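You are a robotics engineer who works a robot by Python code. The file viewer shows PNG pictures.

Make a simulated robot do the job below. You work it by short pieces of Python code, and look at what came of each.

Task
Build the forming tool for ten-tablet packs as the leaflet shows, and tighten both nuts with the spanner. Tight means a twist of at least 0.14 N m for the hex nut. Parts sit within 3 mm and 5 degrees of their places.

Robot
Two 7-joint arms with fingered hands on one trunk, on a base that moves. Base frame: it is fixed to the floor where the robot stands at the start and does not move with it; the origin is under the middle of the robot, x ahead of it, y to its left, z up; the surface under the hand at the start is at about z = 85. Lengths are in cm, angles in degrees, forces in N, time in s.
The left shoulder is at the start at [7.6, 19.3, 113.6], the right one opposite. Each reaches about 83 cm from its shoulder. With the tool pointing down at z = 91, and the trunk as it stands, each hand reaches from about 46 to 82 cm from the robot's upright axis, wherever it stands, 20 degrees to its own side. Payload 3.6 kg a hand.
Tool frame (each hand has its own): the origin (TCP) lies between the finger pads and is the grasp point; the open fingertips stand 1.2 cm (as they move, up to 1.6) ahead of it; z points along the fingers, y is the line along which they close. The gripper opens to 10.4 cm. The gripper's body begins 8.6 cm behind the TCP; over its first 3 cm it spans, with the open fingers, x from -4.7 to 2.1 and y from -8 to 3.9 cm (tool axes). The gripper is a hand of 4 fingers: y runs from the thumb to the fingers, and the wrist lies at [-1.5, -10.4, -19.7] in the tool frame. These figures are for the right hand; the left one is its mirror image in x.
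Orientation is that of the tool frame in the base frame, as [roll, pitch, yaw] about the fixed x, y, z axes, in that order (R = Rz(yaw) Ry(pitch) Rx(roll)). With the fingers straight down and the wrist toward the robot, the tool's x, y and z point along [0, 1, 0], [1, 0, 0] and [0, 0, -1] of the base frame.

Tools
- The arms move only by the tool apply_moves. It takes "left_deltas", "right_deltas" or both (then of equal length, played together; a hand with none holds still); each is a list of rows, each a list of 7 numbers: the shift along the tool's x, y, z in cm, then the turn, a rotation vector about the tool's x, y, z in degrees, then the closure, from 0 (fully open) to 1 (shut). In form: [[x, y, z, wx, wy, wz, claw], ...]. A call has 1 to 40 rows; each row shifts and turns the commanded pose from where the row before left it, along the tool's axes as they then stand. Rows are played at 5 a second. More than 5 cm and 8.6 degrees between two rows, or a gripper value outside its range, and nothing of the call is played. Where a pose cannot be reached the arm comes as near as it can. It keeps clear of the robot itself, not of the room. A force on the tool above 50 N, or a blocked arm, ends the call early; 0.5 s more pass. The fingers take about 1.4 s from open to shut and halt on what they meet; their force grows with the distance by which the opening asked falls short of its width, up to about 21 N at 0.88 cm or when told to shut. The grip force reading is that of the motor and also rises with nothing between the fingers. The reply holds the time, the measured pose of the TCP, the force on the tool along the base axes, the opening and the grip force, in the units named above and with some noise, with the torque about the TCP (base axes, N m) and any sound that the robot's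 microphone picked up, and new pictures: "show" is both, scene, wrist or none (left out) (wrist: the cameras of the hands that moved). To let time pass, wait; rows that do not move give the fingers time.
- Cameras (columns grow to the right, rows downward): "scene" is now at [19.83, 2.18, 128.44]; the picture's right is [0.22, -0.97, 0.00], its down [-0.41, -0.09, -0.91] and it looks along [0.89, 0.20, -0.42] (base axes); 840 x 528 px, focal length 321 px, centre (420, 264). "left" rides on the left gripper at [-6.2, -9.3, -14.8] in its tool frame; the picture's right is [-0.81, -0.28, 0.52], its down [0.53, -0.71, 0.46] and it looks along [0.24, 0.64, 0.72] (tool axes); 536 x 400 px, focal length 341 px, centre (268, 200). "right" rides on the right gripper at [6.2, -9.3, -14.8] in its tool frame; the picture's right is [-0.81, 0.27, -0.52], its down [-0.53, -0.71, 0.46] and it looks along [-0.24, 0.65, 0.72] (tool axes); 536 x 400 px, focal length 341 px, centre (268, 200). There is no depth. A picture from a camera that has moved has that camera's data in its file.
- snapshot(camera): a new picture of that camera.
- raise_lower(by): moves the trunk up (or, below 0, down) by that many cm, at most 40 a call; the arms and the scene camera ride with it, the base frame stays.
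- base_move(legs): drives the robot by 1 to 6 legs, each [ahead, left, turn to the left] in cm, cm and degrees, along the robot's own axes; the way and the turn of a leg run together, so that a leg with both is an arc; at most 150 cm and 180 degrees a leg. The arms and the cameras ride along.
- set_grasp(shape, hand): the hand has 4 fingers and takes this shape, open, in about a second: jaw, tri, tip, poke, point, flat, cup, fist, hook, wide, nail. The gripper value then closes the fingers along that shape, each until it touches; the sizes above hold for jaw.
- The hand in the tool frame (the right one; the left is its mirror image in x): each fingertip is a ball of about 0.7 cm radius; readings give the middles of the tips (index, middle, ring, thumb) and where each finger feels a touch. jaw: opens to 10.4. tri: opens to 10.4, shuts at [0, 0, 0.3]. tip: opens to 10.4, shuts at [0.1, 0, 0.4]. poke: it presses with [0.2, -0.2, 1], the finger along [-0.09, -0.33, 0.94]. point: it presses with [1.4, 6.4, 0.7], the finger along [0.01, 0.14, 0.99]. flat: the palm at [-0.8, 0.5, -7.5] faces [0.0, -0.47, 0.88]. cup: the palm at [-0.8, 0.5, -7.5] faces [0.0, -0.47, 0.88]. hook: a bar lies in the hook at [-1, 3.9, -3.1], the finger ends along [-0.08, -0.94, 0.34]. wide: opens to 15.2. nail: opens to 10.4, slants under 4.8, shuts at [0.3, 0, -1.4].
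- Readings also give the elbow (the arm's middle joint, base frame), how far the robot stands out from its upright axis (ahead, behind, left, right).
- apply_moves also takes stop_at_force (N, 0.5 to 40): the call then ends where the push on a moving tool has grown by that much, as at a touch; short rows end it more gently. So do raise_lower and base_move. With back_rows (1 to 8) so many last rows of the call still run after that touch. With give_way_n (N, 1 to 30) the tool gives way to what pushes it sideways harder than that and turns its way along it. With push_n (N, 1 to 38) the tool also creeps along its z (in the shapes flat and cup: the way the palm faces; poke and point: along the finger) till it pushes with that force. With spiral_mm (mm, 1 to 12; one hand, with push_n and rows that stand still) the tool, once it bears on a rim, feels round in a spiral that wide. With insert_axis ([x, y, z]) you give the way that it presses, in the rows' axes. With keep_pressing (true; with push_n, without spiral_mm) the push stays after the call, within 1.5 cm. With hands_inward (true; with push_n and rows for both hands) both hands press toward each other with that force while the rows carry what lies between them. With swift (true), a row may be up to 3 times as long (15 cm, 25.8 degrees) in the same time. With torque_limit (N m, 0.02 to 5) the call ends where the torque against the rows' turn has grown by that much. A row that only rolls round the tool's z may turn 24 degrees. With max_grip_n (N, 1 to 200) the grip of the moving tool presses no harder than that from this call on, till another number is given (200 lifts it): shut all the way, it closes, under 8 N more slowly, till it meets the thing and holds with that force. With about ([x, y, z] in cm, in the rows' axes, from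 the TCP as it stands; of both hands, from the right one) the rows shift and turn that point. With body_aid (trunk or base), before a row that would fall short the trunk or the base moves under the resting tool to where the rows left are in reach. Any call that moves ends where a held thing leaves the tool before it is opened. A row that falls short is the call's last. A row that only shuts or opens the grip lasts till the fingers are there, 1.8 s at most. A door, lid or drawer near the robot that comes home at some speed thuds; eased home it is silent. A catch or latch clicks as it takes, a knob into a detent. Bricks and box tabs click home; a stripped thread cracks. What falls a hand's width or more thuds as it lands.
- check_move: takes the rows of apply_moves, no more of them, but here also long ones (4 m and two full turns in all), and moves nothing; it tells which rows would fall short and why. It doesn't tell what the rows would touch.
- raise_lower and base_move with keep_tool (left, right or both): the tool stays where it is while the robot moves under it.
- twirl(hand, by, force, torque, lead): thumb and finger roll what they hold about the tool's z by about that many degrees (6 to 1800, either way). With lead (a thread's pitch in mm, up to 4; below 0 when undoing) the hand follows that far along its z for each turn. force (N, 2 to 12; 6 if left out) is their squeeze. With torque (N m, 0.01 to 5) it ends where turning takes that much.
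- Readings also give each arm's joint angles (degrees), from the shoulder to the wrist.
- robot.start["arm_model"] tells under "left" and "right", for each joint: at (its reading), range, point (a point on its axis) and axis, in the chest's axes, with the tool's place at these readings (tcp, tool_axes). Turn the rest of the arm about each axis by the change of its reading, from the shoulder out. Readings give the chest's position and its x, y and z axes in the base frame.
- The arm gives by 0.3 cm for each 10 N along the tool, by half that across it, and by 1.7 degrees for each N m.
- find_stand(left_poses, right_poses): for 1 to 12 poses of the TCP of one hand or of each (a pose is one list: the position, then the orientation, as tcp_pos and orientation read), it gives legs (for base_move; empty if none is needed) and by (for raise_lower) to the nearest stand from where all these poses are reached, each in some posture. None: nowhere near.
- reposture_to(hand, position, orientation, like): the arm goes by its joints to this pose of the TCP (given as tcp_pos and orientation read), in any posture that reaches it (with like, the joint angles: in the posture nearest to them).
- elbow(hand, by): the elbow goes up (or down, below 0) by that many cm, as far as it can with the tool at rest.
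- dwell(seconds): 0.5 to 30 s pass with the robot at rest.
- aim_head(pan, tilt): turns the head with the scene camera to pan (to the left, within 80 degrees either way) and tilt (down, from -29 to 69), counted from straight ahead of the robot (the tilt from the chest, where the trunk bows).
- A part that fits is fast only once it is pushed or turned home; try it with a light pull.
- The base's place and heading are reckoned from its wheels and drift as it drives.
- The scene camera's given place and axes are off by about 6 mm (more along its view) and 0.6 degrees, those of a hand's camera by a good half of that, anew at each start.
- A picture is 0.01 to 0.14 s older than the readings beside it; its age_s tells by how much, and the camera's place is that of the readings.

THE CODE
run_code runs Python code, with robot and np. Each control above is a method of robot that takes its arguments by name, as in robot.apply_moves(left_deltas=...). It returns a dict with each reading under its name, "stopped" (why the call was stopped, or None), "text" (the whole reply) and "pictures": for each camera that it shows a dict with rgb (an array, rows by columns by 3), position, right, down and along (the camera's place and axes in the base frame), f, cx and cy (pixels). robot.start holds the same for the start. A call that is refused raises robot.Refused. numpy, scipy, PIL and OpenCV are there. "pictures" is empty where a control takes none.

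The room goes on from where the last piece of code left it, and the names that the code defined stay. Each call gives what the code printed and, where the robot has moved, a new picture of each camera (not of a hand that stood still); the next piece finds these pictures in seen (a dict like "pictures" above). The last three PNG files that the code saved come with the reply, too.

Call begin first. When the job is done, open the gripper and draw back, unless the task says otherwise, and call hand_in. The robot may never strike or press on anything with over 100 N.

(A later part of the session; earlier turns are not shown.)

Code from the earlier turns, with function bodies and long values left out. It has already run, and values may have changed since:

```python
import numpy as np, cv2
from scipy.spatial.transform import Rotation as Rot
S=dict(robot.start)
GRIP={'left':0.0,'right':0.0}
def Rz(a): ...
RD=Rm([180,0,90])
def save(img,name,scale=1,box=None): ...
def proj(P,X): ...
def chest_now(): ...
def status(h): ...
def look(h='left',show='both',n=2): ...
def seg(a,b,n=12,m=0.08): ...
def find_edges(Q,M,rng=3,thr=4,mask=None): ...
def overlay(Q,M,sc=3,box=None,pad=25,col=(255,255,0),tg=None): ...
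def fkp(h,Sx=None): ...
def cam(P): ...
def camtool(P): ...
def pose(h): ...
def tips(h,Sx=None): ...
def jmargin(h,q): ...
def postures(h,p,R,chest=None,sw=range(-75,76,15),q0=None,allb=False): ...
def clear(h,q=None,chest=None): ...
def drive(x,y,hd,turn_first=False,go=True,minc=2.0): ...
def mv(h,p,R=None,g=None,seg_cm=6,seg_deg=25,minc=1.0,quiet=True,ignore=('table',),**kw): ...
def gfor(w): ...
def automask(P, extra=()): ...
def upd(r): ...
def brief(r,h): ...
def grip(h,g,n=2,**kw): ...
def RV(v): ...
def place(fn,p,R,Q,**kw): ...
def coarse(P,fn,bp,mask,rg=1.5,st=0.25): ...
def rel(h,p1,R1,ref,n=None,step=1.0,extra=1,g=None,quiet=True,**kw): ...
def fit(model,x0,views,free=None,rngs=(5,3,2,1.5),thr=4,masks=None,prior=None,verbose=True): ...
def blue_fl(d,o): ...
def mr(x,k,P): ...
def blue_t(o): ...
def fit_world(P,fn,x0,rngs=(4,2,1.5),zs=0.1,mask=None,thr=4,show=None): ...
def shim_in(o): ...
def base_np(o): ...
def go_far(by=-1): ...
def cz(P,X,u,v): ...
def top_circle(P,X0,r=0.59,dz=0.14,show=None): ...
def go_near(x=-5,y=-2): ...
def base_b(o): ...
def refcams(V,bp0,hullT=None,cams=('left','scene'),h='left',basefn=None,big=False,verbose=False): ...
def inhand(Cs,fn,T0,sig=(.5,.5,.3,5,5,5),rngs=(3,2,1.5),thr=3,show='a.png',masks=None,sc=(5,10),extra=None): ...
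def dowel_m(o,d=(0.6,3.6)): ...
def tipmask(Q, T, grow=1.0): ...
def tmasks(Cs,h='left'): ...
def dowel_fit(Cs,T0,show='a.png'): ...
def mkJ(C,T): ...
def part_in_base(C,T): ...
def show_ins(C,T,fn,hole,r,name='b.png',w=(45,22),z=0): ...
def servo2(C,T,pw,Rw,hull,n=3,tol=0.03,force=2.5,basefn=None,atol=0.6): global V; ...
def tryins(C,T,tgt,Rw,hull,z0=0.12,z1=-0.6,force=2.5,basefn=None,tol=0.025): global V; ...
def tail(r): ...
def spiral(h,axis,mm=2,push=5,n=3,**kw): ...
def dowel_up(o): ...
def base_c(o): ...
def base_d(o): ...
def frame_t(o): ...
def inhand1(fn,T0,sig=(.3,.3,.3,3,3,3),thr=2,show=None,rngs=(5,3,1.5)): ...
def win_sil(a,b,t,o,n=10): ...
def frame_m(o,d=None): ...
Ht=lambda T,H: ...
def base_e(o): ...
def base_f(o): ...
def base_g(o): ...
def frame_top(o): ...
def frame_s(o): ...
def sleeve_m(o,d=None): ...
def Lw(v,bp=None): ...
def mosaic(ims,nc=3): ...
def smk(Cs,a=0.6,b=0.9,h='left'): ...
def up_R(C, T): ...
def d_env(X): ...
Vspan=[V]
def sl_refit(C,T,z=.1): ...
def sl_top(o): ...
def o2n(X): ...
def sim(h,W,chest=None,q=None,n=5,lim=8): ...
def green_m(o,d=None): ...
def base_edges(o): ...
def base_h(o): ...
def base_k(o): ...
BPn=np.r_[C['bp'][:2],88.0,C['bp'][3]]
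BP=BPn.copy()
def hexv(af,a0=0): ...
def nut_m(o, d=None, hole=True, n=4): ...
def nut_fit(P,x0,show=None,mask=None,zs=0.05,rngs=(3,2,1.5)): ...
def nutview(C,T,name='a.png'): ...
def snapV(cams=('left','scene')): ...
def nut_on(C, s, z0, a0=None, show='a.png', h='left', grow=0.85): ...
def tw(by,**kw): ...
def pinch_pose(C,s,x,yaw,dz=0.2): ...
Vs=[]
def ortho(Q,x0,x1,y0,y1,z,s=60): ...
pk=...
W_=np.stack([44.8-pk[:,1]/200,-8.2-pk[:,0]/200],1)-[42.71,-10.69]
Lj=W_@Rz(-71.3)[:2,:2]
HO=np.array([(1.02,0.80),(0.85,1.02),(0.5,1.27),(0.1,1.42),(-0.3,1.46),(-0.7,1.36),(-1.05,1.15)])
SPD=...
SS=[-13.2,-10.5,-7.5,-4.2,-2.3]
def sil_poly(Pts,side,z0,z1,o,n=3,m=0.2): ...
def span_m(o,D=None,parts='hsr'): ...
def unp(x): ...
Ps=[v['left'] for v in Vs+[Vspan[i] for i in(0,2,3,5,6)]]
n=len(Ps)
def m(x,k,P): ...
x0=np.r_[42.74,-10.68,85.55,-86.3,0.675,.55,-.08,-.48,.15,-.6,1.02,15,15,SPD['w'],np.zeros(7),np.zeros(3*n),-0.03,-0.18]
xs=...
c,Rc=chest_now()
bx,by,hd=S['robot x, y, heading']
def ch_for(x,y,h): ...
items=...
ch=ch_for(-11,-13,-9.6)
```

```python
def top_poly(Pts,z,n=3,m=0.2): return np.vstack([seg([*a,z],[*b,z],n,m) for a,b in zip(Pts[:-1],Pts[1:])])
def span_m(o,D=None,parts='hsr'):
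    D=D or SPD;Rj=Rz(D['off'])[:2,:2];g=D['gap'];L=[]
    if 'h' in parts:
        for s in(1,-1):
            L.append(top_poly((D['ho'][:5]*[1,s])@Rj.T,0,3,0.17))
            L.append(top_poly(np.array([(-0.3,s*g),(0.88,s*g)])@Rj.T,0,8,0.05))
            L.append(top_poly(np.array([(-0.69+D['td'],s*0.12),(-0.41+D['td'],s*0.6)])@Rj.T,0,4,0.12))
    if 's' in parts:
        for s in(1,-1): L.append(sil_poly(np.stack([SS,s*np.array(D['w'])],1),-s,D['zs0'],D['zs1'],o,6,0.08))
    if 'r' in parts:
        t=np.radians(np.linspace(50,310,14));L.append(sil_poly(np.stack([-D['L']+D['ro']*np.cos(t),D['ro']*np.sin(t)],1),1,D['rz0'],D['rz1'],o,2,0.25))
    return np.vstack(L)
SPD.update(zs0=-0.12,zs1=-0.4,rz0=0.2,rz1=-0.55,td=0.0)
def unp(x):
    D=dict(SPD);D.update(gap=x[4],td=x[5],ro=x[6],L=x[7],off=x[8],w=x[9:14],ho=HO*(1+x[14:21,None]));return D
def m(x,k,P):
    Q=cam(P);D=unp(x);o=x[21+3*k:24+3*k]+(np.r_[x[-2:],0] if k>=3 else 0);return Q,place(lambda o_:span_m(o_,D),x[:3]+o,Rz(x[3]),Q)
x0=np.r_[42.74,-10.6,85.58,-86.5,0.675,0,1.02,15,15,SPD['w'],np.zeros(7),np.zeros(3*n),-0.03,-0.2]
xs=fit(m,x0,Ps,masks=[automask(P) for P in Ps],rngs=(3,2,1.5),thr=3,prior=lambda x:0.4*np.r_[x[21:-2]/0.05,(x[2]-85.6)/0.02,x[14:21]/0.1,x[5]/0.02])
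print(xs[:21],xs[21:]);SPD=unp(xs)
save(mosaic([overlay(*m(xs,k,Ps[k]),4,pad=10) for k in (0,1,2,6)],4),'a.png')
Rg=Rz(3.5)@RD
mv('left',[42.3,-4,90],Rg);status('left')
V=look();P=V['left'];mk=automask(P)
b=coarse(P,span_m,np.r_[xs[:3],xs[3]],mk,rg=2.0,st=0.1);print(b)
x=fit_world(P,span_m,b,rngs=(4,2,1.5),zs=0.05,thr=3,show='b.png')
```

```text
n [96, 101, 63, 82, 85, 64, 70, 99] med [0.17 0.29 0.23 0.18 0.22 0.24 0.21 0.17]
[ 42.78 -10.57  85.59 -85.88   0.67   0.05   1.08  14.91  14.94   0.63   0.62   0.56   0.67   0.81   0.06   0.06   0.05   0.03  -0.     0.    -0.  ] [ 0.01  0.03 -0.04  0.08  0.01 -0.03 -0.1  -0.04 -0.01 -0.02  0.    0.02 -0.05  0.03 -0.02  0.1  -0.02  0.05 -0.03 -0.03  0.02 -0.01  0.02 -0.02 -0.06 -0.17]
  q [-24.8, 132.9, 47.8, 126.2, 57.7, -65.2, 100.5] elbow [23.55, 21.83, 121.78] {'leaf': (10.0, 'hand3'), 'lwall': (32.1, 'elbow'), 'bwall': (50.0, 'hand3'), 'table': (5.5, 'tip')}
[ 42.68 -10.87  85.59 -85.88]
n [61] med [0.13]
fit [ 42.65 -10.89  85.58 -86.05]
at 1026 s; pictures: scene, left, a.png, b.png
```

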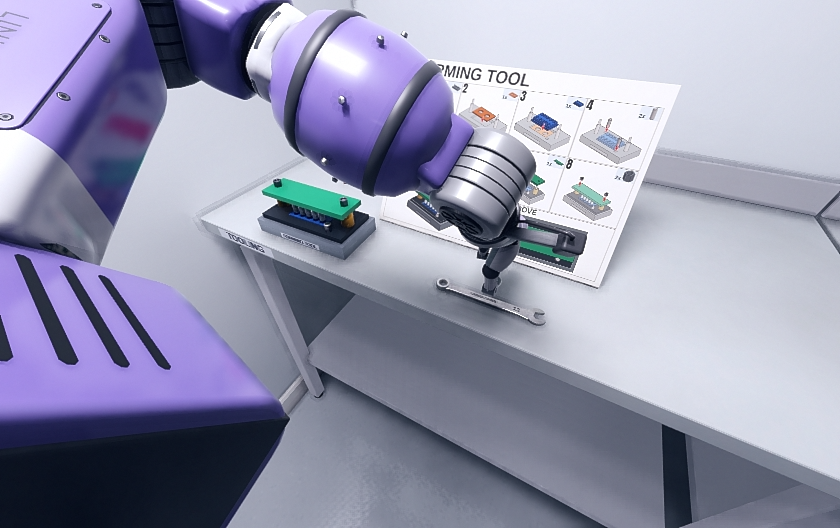

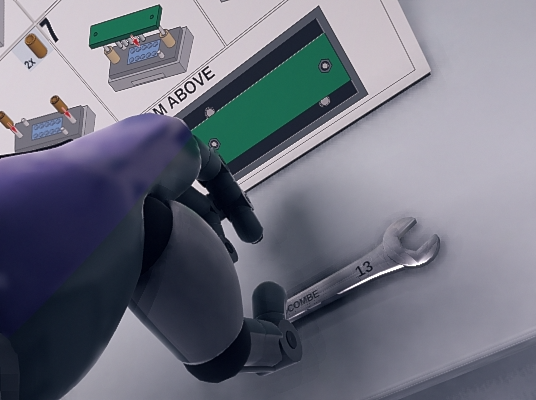

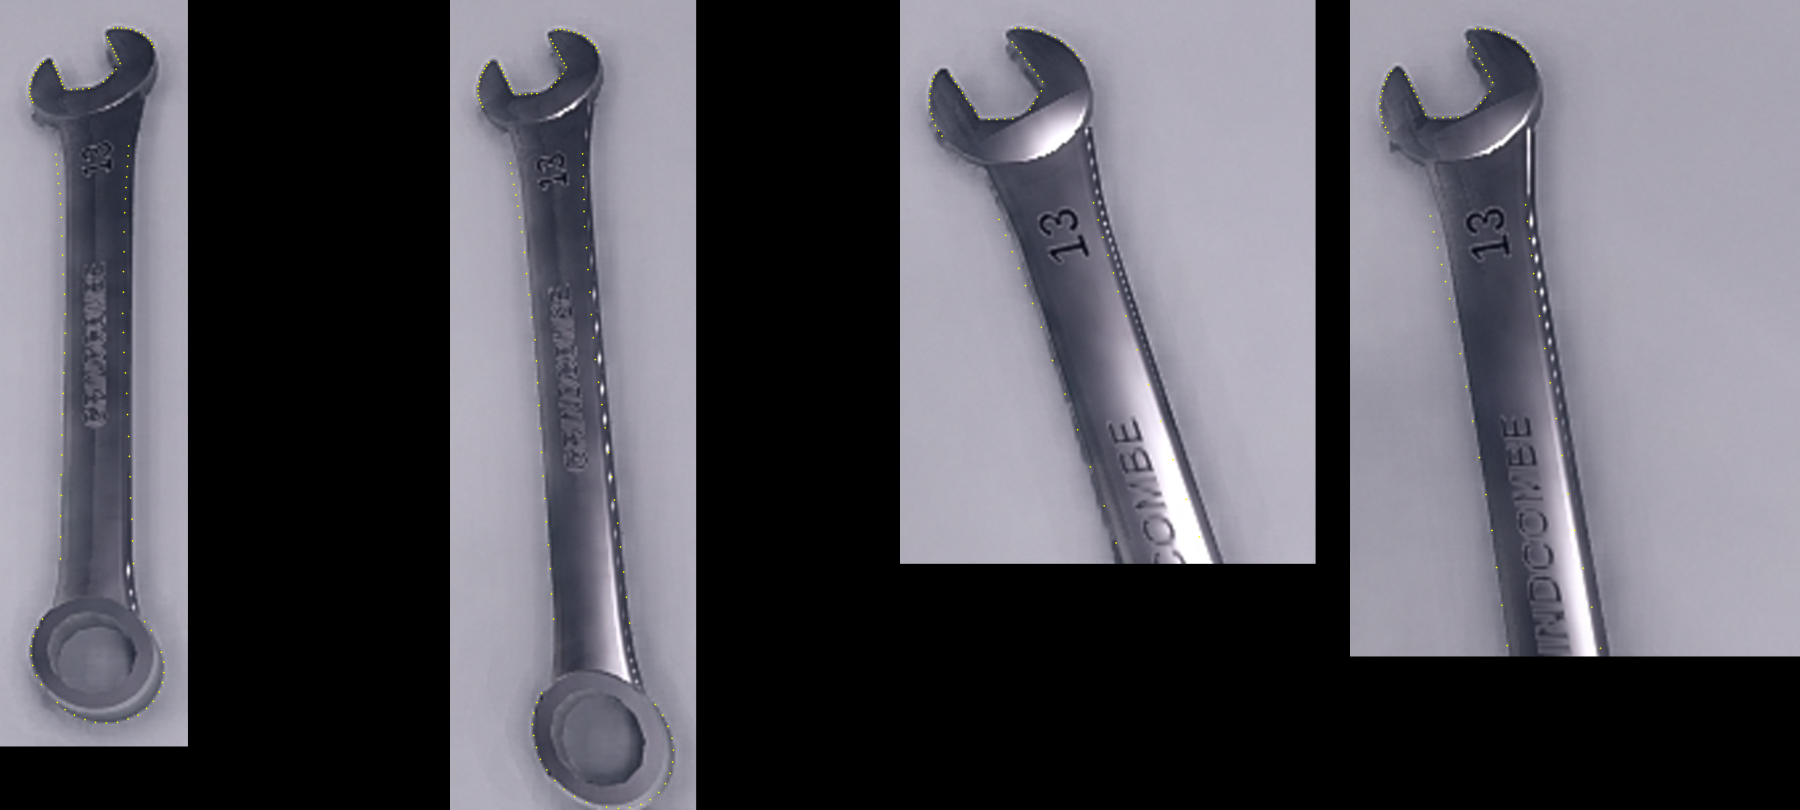

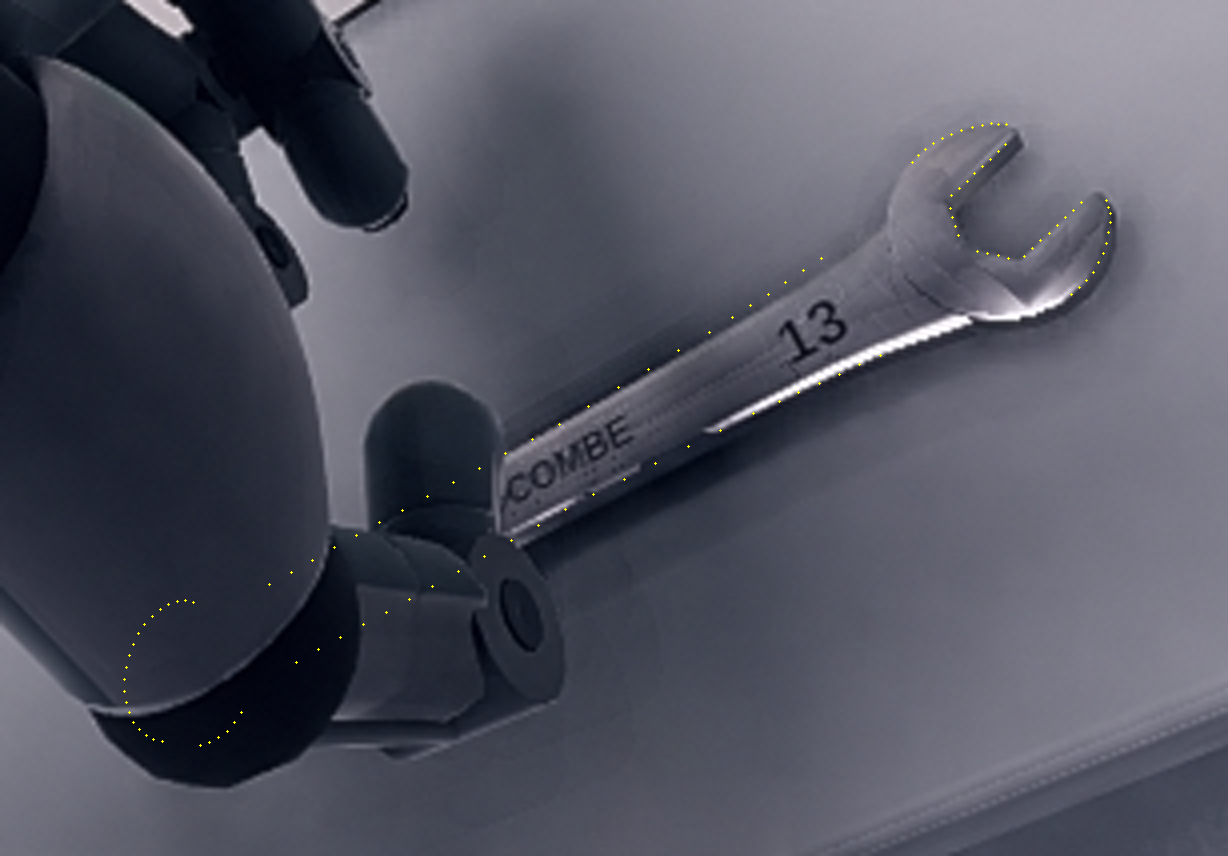

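```python
def span_m(o,D=None,parts='hsr'):
    D=D or SPD;Rj=Rz(D['off'])[:2,:2];g=D['gap'];L=[];yo=D['yo']
    if 'h' in parts:
        for s in(1,-1):
            L.append(top_poly((D['ho'][:5]*[1,s])@Rj.T,0,3,0.17))
            L.append(top_poly(np.array([(-0.3,s*g),(0.88,s*g)])@Rj.T,0,8,0.05))
            L.append(top_poly(np.array([(-0.69+D['td'],s*0.12),(-0.41+D['td'],s*0.6)])@Rj.T,0,4,0.12))
    if 's' in parts:
        for s in(1,-1): L.append(sil_poly(np.stack([SS,yo+s*np.array(D['w'])],1),-s,D['zs0'],D['zs1'],o,6,0.08))
    if 'r' in parts:
        t=np.radians(np.linspace(50,310,14));L.append(sil_poly(np.stack([-D['L']+D['ro']*np.cos(t),yo+D['ro']*np.sin(t)],1),1,D['rz0'],D['rz1'],o,2,0.25))
    return np.vstack(L)
SPD['yo']=-0.15
def unp(x):
    D=dict(SPD);D.update(gap=x[4],yo=x[5],ro=x[6],L=x[7],off=x[8],w=x[9:14],ho=HO*(1+x[14:21,None]));return D
x0=xs.copy();x0[3]=-86.5;x0[5]=-0.16;x0[8]=15.5;x0[9:14]=[.63,.61,.63,.68,.8]
xs=fit(m,x0,Ps,masks=[automask(P_) for P_ in Ps],rngs=(2.5,2,1.5),thr=3,prior=lambda x:0.4*np.r_[x[21:-2]/0.05,(x[2]-85.6)/0.02,x[14:21]/0.1])
print(xs[:21],xs[21:]);SPD=unp(xs)
save(mosaic([overlay(*m(xs,k,Ps[k]),4,pad=10) for k in (0,1,2,6)],4),'a.png')
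x=fit_world(P,span_m,np.r_[x[:3],xs[3]],rngs=(3,2,1.5),zs=0.05,thr=3,show='b.png')
```

```text
n [120, 115, 68, 89, 92, 69, 76, 122] med [0.14 0.21 0.15 0.22 0.24 0.21 0.18 0.15]
[ 42.78 -10.57  85.6  -86.8    0.67  -0.21   1.06  14.94  15.78   0.62   0.62   0.66   0.71   0.8    0.05   0.06   0.05   0.03   0.01   0.     0.  ] [ 0.01  0.03 -0.04  0.1  -0.01 -0.06 -0.11 -0.02  0.02 -0.02  0.    0.02 -0.04  0.02 -0.02  0.11 -0.02  0.05 -0.03 -0.03  0.02 -0.01  0.02 -0.02 -0.05 -0.17]
n [66] med [0.16]
fit [ 42.65 -10.89  85.56 -86.84]
at 1026 s; pictures: a.png, b.png
```

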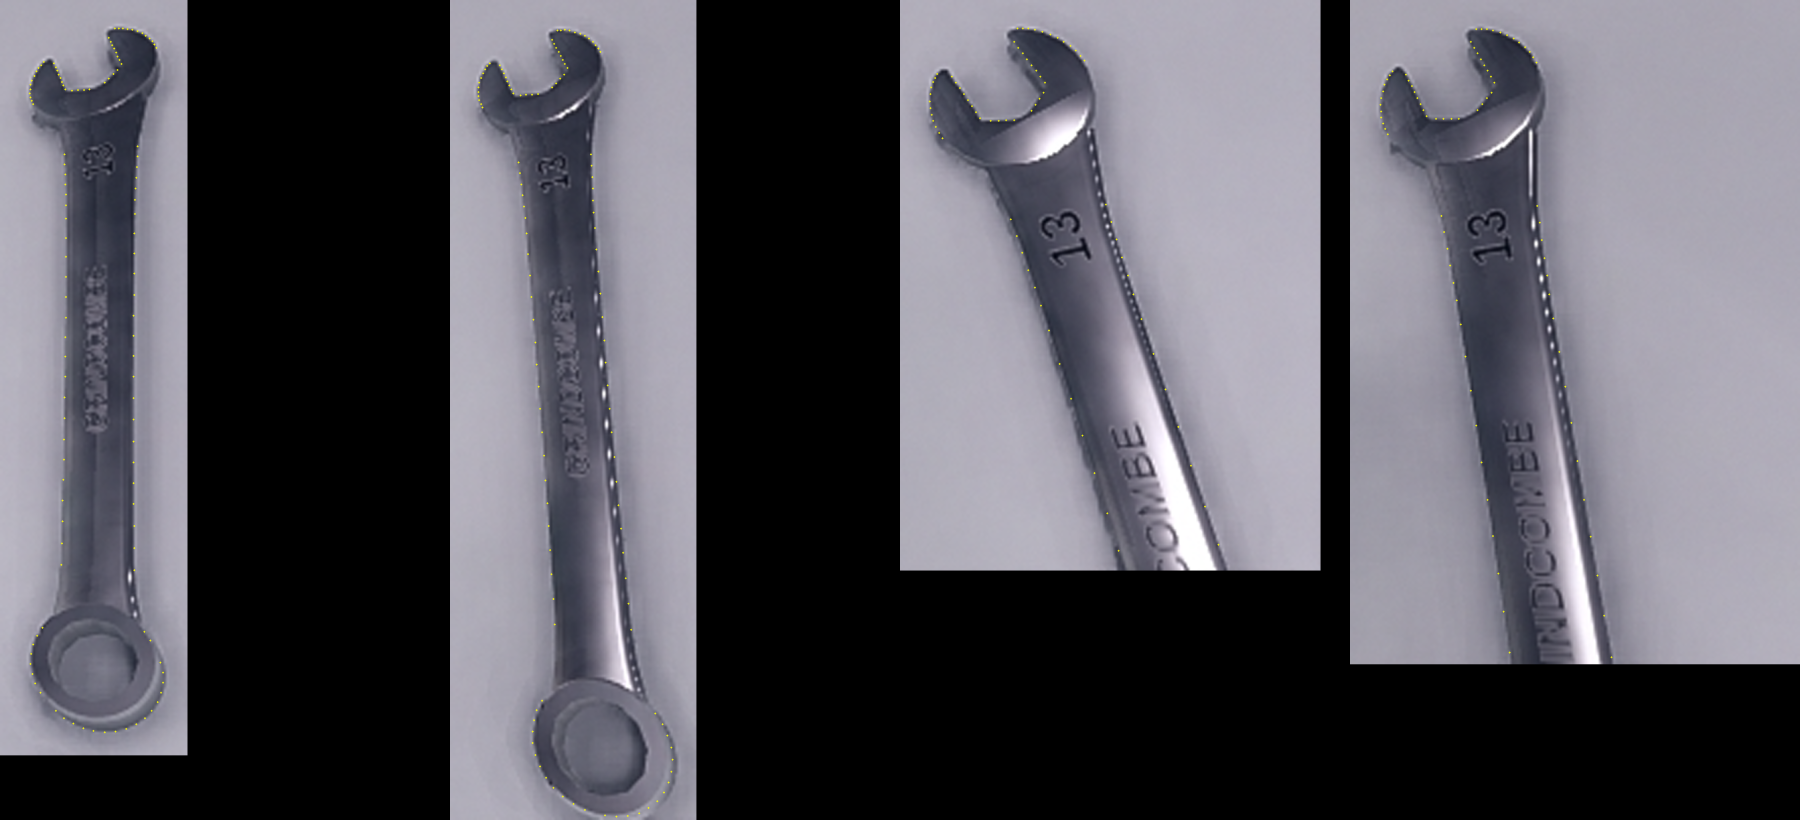

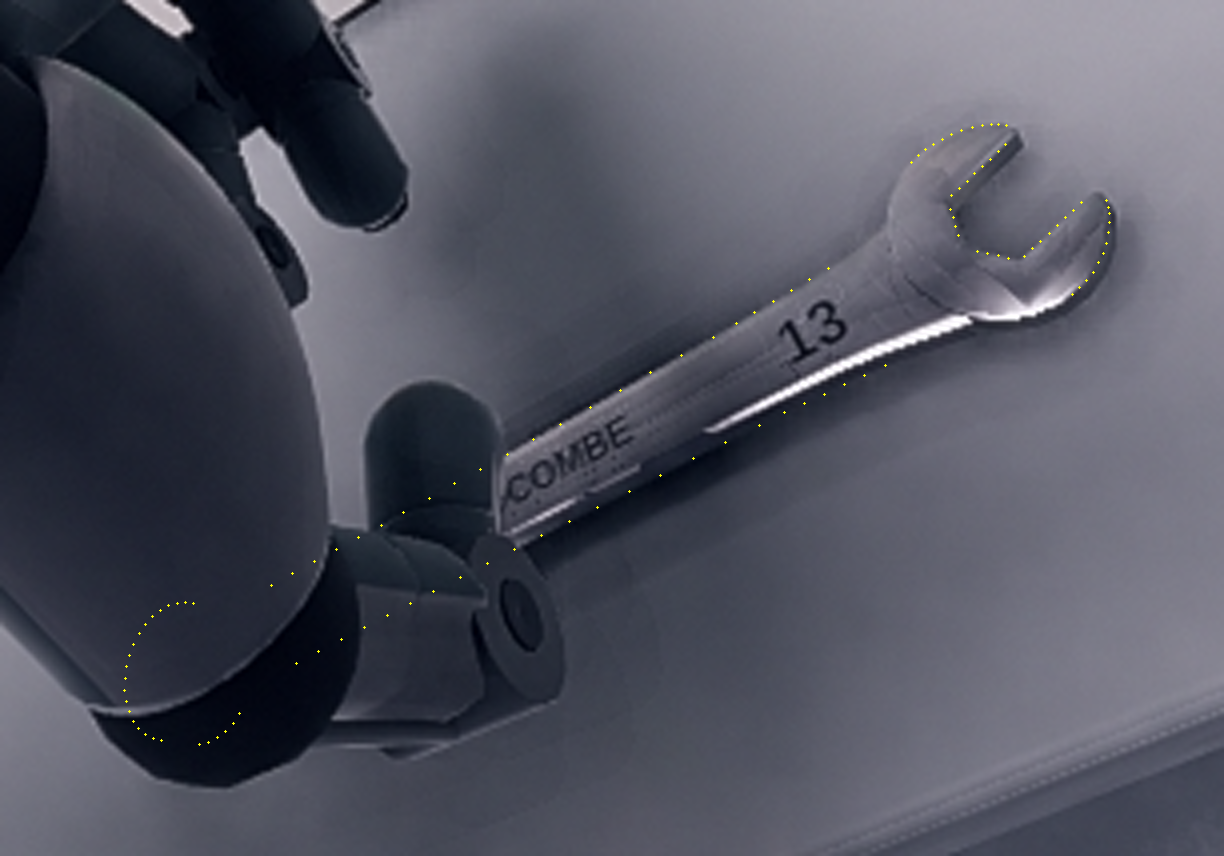

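```python
SPH=x.copy()
C=refcams(V,BP,cams=('scene',),verbose=True,big=True);print('base (scene only)',C['bp'])
Gp=SPH[:3]+Rz(SPH[3])@np.array([-6.8,SPD['yo'],0]);Rg=Rz(SPH[3]+90)@RD;PINn=np.array([-0.32,0,0]);print(Gp,tips('left'))
p,R=pose('left');r=rel('left',np.r_[Gp[:2],86.2]-Rg@PINn,Rg,(p,R),step=0.8,stop_at_force=3)
V=look();x=fit_world(V['left'],span_m,SPH,rngs=(3,2,1.5),zs=0.05,thr=3);Gp=x[:3]+Rz(x[3])@np.array([-6.8,SPD['yo'],0])
p,R=pose('left');r=rel('left',np.r_[Gp[:2],84.0]-Rg@PINn,Rg,(p,R),step=0.1,stop_at_force=3,quiet=False);print(tips('left'))
V=look();x=fit_world(V['left'],span_m,x,rngs=(3,2,1.5),zs=0.05,thr=3,show='a.png')
u=proj(cam(V['scene']),Gp).astype(int);save(V['scene'],'b.png',8,(u[0]-60,u[1]-45,u[0]+60,u[1]+30))
```

```text
n [173] med [0.1]
n [176] med [0.1]
base (scene only) [43.9  31.92 88.07  3.01]
[42.07 -4.11 85.56] [[-0.31  2.01 -1.31]
 [ 0.9  -0.36 -4.71]
 [ 2.51 -0.68 -5.58]
 [-0.21 -2.09 -1.53]]
n [62] med [0.16]
fit [ 42.77 -10.95  85.59 -86.99]
left fk [42.11 -3.81 84.4 ] [-179.7    -0.07   93.31] F [0.6, -0.6, 0.4] T [0.01, -0.04, 0.0] open 2.54 gf 0.1 touch [[-0.64, 1.42, -0.66], None, None, None] stopped stopped in row 22 (left hand): the force on the tool changed by as much as was asked; the commanded pose now lies on the row's line, as far along as the tool got []
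[[-0.23  1.95 -1.42]
 [ 0.9  -0.36 -4.71]
 [ 2.51 -0.68 -5.58]
 [-0.21 -2.09 -1.53]]
n [63] med [0.19]
fit [ 42.69 -10.98  85.59 -87.1 ]
at 1035 s; pictures: scene, left, a.png, b.png
```

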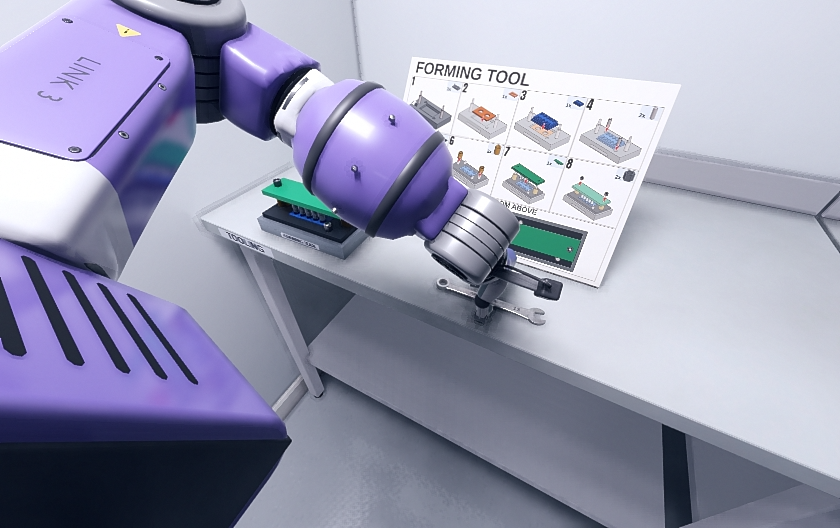

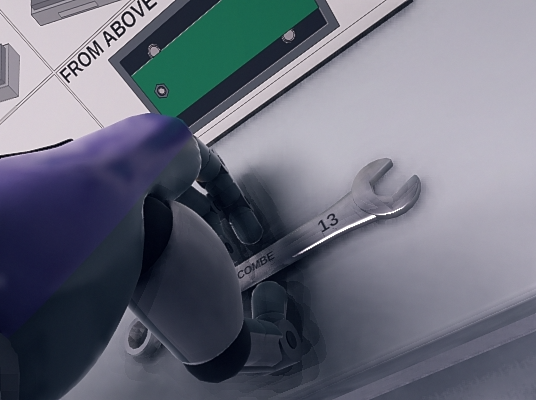

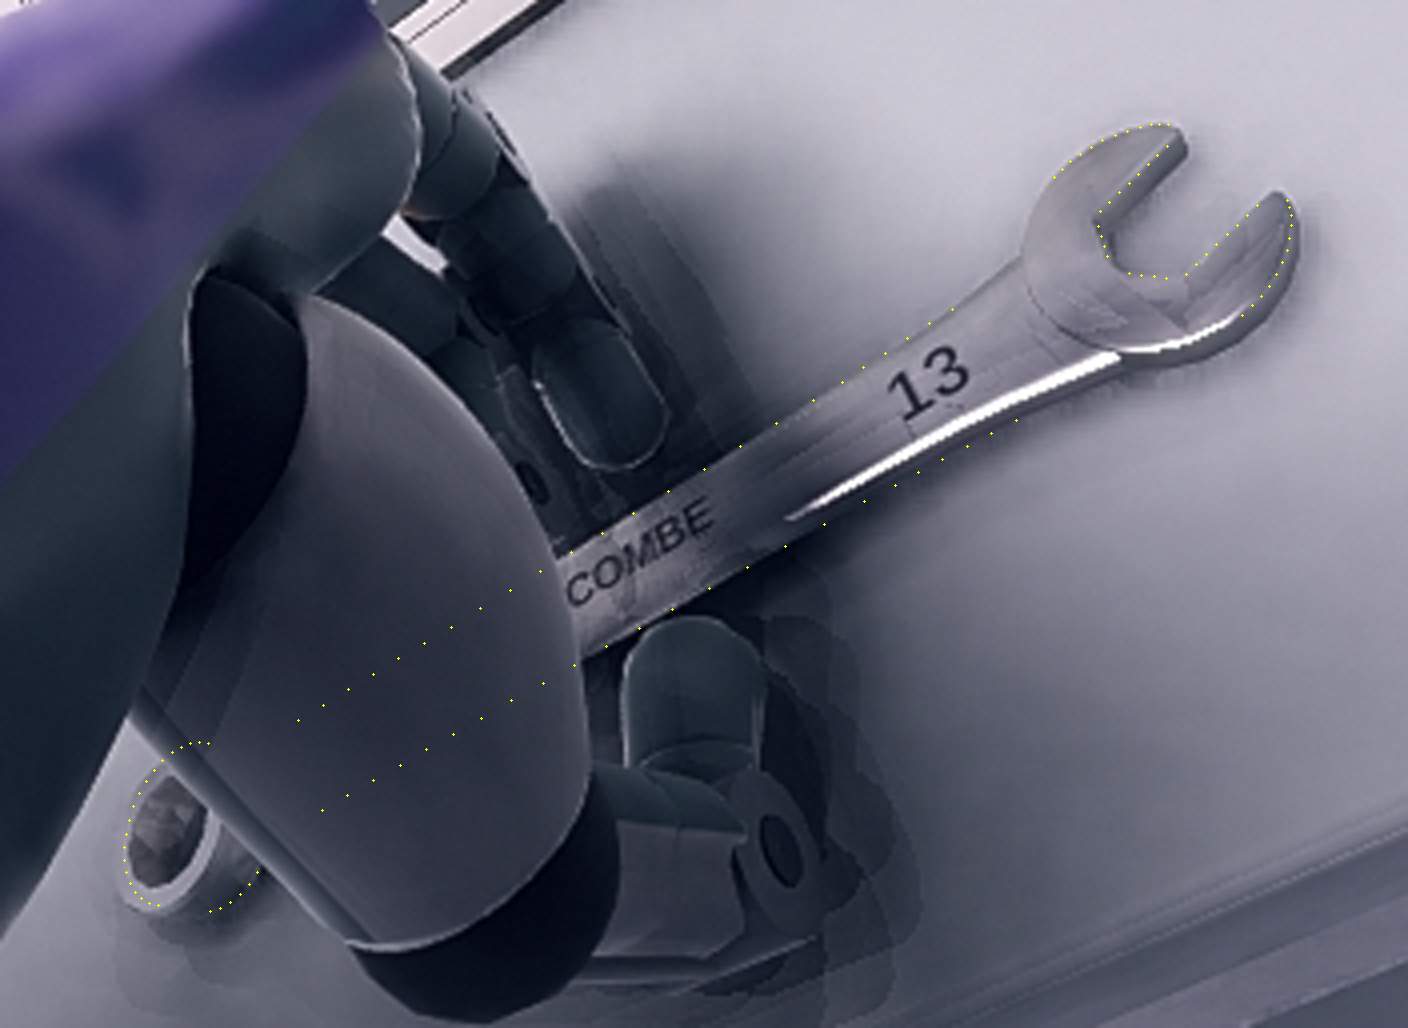

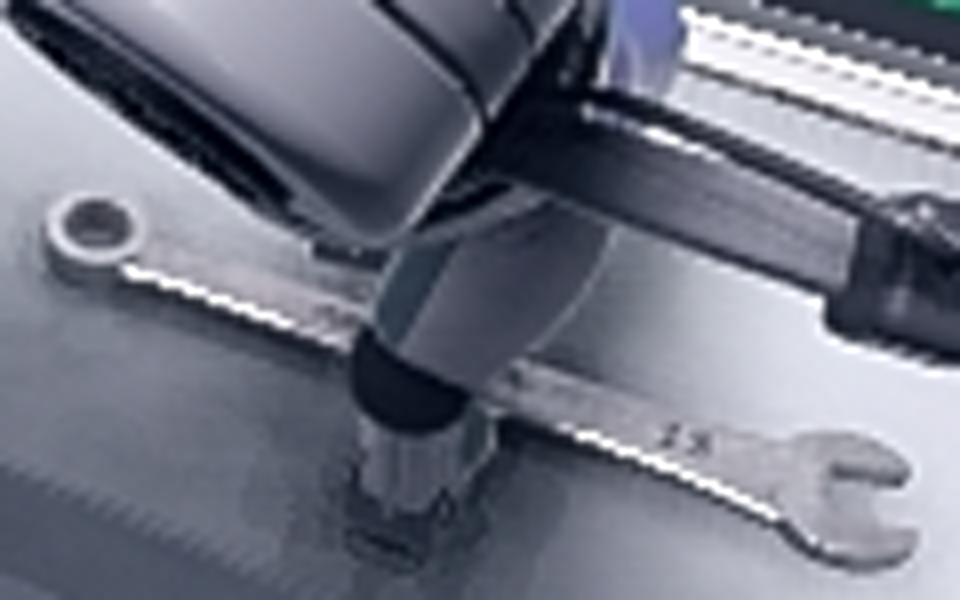

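```python
r=upd(robot.apply_moves(left_deltas=[[0,0,0,0,0,0,float(GRIP['left'])]]*3,push_n=3));brief(r,'left')
r=grip('left',1.0,n=3,max_grip_n=5,push_n=3);print(tips('left'))
V0=look()
p,R=pose('left');r=rel('left',p+[0,0,0.9],R,(p,R),step=0.9,quiet=False,extra=3);print(tips('left'))
V=look();save(mosaic([V0['left'],V['left']],2),'a.png',1.6)
u=proj(cam(V['scene']),Gp).astype(int);save(V['scene'],'b.png',8,(u[0]-60,u[1]-45,u[0]+60,u[1]+30))
```

```text
left fk [42.19 -3.77 84.38] [-179.8     0.     93.33] F [-0.4, -0.4, 1.7] T [-0.02, 0.0, 0.01] open 2.57 gf 0.0 touch [[-0.6, 1.49, -0.73], None, None, None] stopped None []
left fk [42.15 -3.76 84.36] [-179.71   -0.05   93.3 ] F [0.1, 0.0, 2.9] T [-0.03, 0.03, 0.0] open 0.88 gf 5.4 touch [[-0.46, 0.55, -1.11], None, None, [-0.21, -0.81, -1.16]] stopped None []
[[-0.31  0.97 -1.39]
 [ 0.86 -0.34 -5.32]
 [ 2.5  -0.63 -6.11]
 [-0.25 -1.36 -1.57]]
left fk [42.13 -3.75 85.19] [-179.62   -0.01   93.35] F [0.9, -0.5, 0.0] T [-0.05, 0.01, 0.01] open 0.59 gf 5.0 touch [[-0.29, 0.38, -1.15], None, None, [-0.22, -0.91, -0.67]] stopped None []
[[-0.39  0.91 -1.39]
 [ 0.8  -0.31 -5.71]
 [ 2.41 -0.48 -6.31]
 [-0.21 -1.44 -1.42]]
at 1039 s; pictures: scene, left, a.png, b.png
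```

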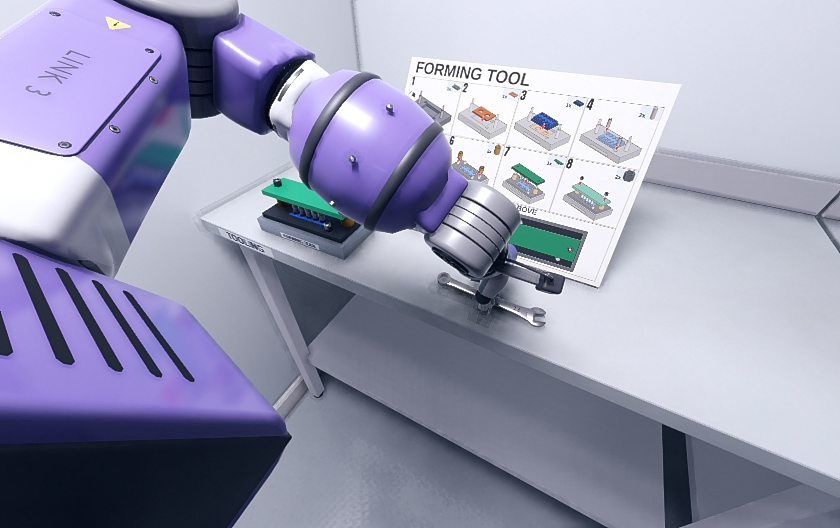

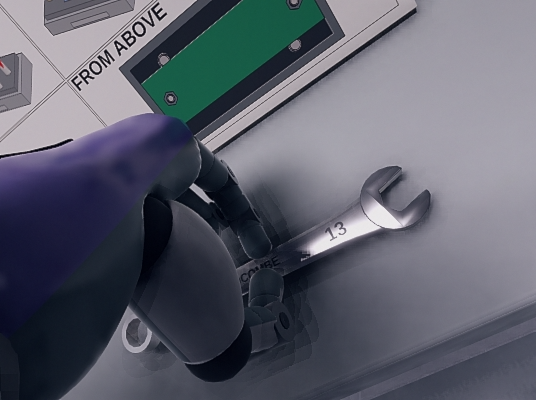

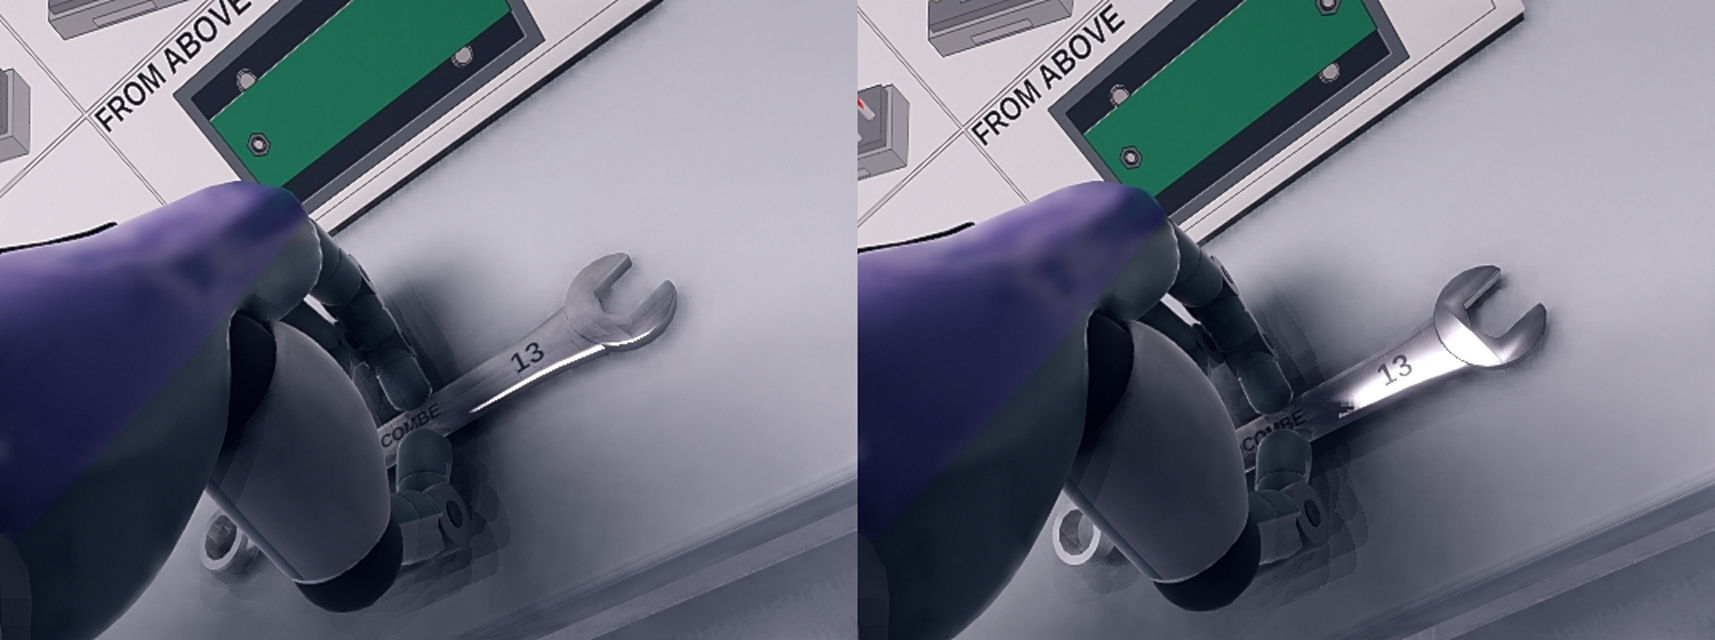

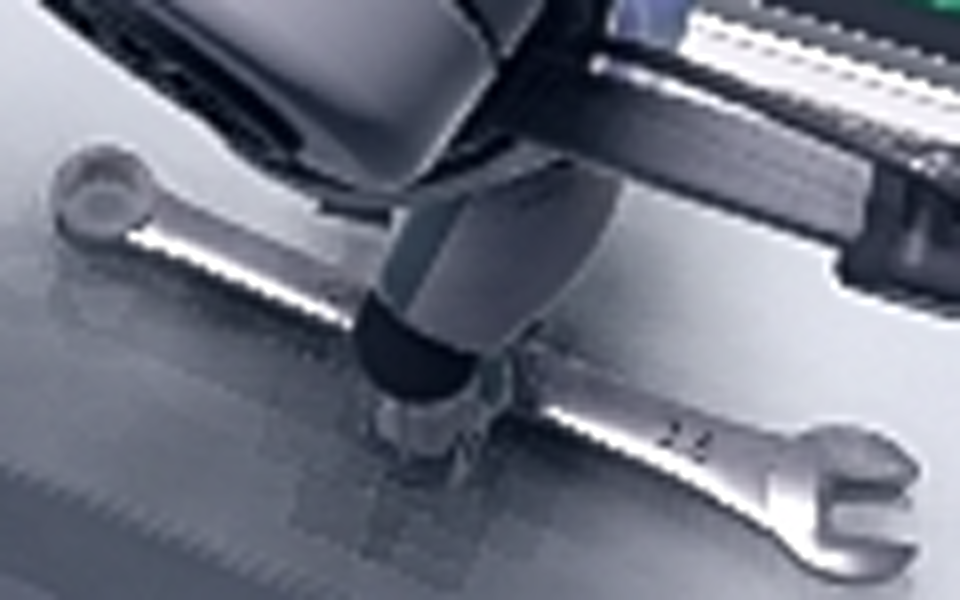

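```python
def Tof(x4,P):
    p,R=fkp('left',P['S']);return R.T@(x4[:3]-p),R.T@Rz(x4[3])
T0=Tof(x,V0['left']);print(T0[0])
def span_inhand(P,T0,starts=None,show='a.png',sig=(.3,.3,.5,12,5,4),grow=0.95):
    Q=camtool(P);mk=tipmask(Q,tips('left',P['S']),grow)|automask(P);t0,R0=T0;g=np.array([-6.8,SPD['yo'],-0.25]);c0=t0+R0@g
    def Tx(x):
        R=R0@RV(x[3:6]);return c0+x[:3]-R@g,R
    m=lambda x,k,P:(Q,place(span_m,*Tx(x),Q));best=None
    for s in (starts or [np.zeros(6)]):
        x=fit(m,s,[P],masks=[mk],rngs=(5,3,2,1.5),thr=3,prior=lambda x:0.4*x/np.array(sig),verbose=False)
        _,M=m(x,0,P);tg,n,ok=find_edges(Q,M,1.5,3,mk);e=((proj(Q,M[:,:3])-tg)*n).sum(1)[ok];sc=np.exp(-(e/0.5)**2).sum()
        if best is None or sc>best[0]:best=(sc,x)
    x=best[1];T=Tx(x);print('score %.0f'%best[0],'grip pt',c0+x[:3],'d',x,'roll/pitch/yaw vs level',Rot.from_matrix(TLEV.T@T[1]).as_euler('xyz',degrees=True))
    if show:save(overlay(*m(x,0,P),4,pad=20),show)
    return T
TLEV=(Rz(90)@RD).T
T=span_inhand(V['left'],T0,[np.r_[0,-0.2,0.2,a,b,c] for a in(0,10,20) for b in(0,4) for c in(0,-3)])
```

```text
[-7.23  0.03 -1.15]
score 44 grip pt [-0.49 -0.29 -0.93] d [-0.06 -0.17 -0.02 15.02  2.77 -2.23] roll/pitch/yaw vs level [15.23  3.1  -2.3 ]
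at 1039 s; pictures: a.png
```

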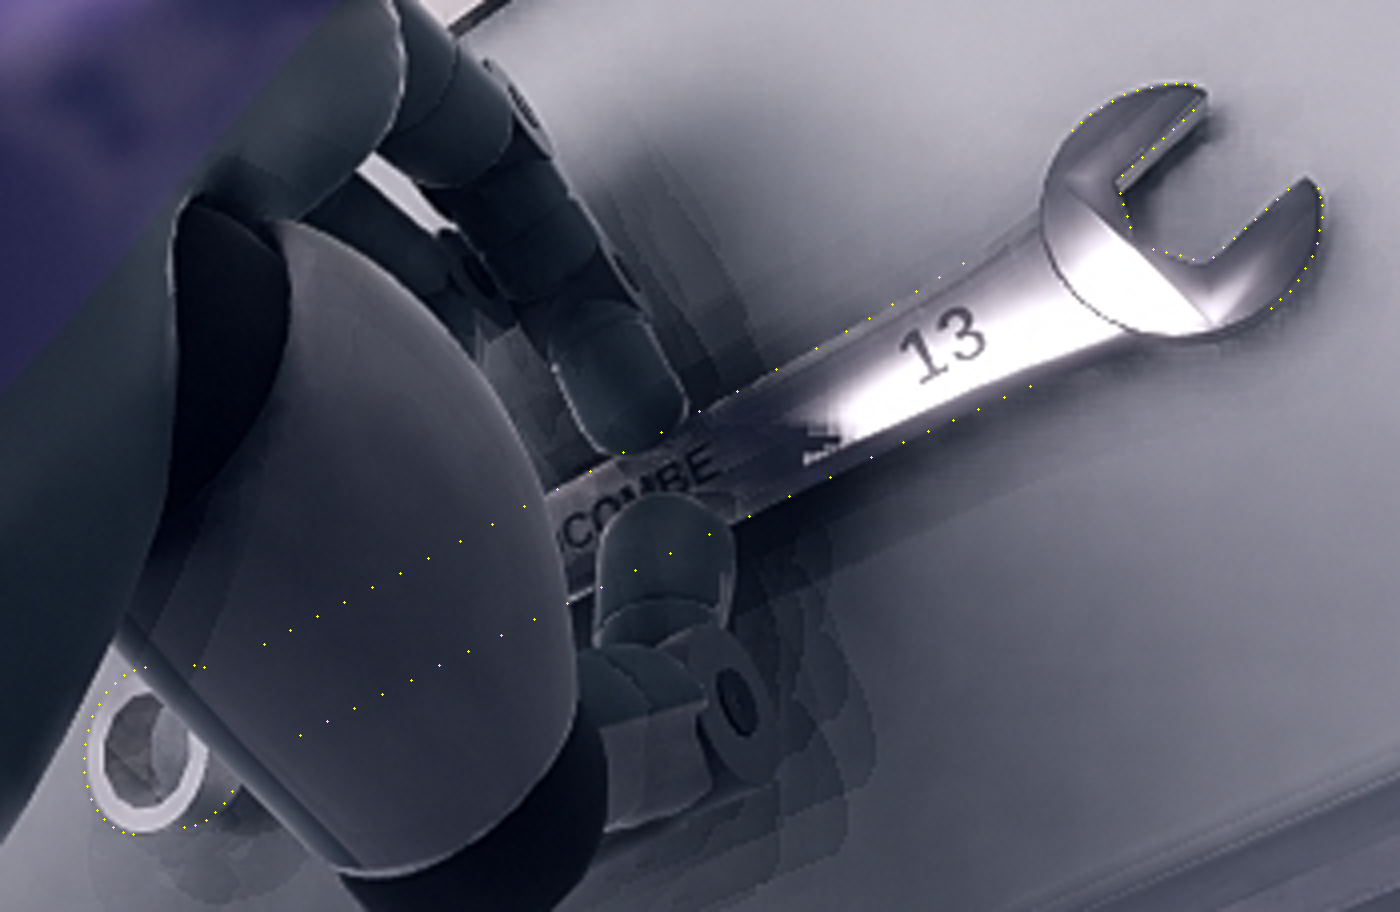

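```python
p,R=pose('left');r=rel('left',p+[0,0,-1.1],R,(p,R),step=0.1,stop_at_force=2.5,quiet=False);print(tips('left'))
V=look();T=span_inhand(V['left'],T0,[np.r_[0,-0.2,0,a,0,c] for a in(0,10) for c in(0,-3)])
c,Rc=chest_now();bx,by,hd=S['robot x, y, heading'];print(c,S['robot x, y, heading'])
for st in((bx,by,hd),(-14,-20,hd),(-16,-26,hd)):
    ch=ch_for(*st);print(st)
    for nme,p,yw in [('home',[42.1,-3.8,84.4],3)]+[('nail y%d yaw%d'%(y,yw),[38,y,84.4],yw) for y in(4,11) for yw in(93,70)]+[('tri y%d yaw%d'%(y,yw),[34,y,85.6],yw) for y in(4,11) for yw in(93,70)]+[('plate nail',[42.5,32,92.4],93),('plate tri',[38.7,32,93.6],93)]:
        L=[]
        for s_,q in postures('left',p,Rz(yw)@RD,ch,sw=(45,30,15),q0=[0,100,40,110,60,-80,60]):
            L.append((s_,round(min(v[0] for k,v in clear('left',q,ch).items() if k!='table')),round(jmargin('left',q).min())))
        print('  ',nme,L)
```

```text
left fk [42.2  -3.74 84.78] [-179.65    0.     93.43] F [0.5, -0.2, 0.5] T [-0.02, -0.02, 0.01] open 0.6 gf 5.5 touch [[-0.28, 0.43, -1.15], None, None, [-0.08, -0.83, -0.75]] stopped stopped in row 7 (left hand): the force on the tool changed by as much as was asked; the commanded pose now lies on the row's line, as far along as the tool got []
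[[-0.52  0.86 -1.38]
 [ 0.8  -0.31 -5.71]
 [ 2.41 -0.48 -6.31]
 [-0.12 -1.35 -1.49]]
score 39 grip pt [-0.52 -0.12 -0.64] d [-0.09  0.    0.27 -1.54 -2.22 -4.58] roll/pitch/yaw vs level [-1.2  -2.2  -5.04]
[ -4.53 -14.53 111.92] [-10.69, -13.56, -9.9]
(-10.69, -13.56, -9.9)
   home [(45, 8, 2), (30, 8, 12), (15, 8, 18)]
   nail y4 yaw93 [(45, 12, -4), (30, 12, 2), (15, 12, 3)]
   nail y4 yaw70 [(45, 13, -2), (30, 13, 8), (15, 13, 10)]
   nail y11 yaw93 [(45, 12, 5), (30, 12, 9), (15, 12, 8)]
   nail y11 yaw70 [(45, 13, 8), (30, 13, 19), (15, 13, 13)]
   tri y4 yaw93 [(45, 16, -3), (30, 16, -5), (15, 16, -4)]
   tri y4 yaw70 [(45, 17, -1), (30, 17, 9), (15, 17, 8)]
   tri y11 yaw93 [(45, 16, 3), (30, 16, 3), (15, 16, 5)]
   tri y11 yaw70 [(45, 17, 9), (30, 17, 11), (15, 17, 11)]
   plate nail [(45, 11, 20), (30, 11, 28), (15, 11, 17)]
   plate tri [(45, 15, 19), (30, 15, 27), (15, 15, 15)]
(-14, -20, -9.9)
   home [(45, 8, 10), (30, 8, 21), (15, 8, 21)]
   nail y4 yaw93 [(45, 12, 3), (30, 12, 12), (15, 12, 9)]
   nail y4 yaw70 [(45, 13, 6), (30, 13, 17), (15, 13, 15)]
   nail y11 yaw93 [(45, 12, 11), (30, 12, 21), (15, 12, 11)]
   nail y11 yaw70 [(45, 13, 15), (30, 13, 26), (15, 13, 20)]
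   tri y4 yaw93 [(45, 16, 5), (30, 16, 8), (15, 16, 7)]
   tri y4 yaw70 [(45, 17, 8), (30, 17, 18), (15, 17, 12)]
   tri y11 yaw93 [(45, 16, 13), (30, 16, 17), (15, 16, 9)]
   tri y11 yaw70 [(45, 17, 16), (30, 17, 18), (15, 17, 17)]
   plate nail [(45, 11, 22), (30, 11, 31), (15, 11, 23)]
   plate tri [(45, 15, 22), (30, 15, 32), (15, 15, 22)]
(-16, -26, -9.9)
   home [(45, 8, 16), (30, 8, 27), (15, 8, 25)]
   nail y4 yaw93 [(45, 12, 9), (30, 12, 18), (15, 12, 12)]
   nail y4 yaw70 [(45, 13, 13), (30, 13, 23), (15, 13, 20)]
   nail y11 yaw93 [(45, 12, 16), (30, 12, 26), (15, 12, 16)]
   nail y11 yaw70 [(45, 13, 20), (30, 13, 31), (15, 13, 26)]
   tri y4 yaw93 [(45, 16, 11), (30, 16, 18), (15, 16, 10)]
   tri y4 yaw70 [(45, 17, 14), (30, 17, 23), (15, 17, 17)]
   tri y11 yaw93 [(45, 16, 18), (30, 16, 25), (15, 16, 13)]
   tri y11 yaw70 [(45, 17, 21), (30, 17, 26), (15, 17, 23)]
   plate nail [(45, 11, 24), (30, 11, 30), (15, 11, 30)]
   plate tri [(45, 15, 25), (30, 15, 34), (15, 15, 28)]
at 1042 s; pictures: scene, left, a.png
```

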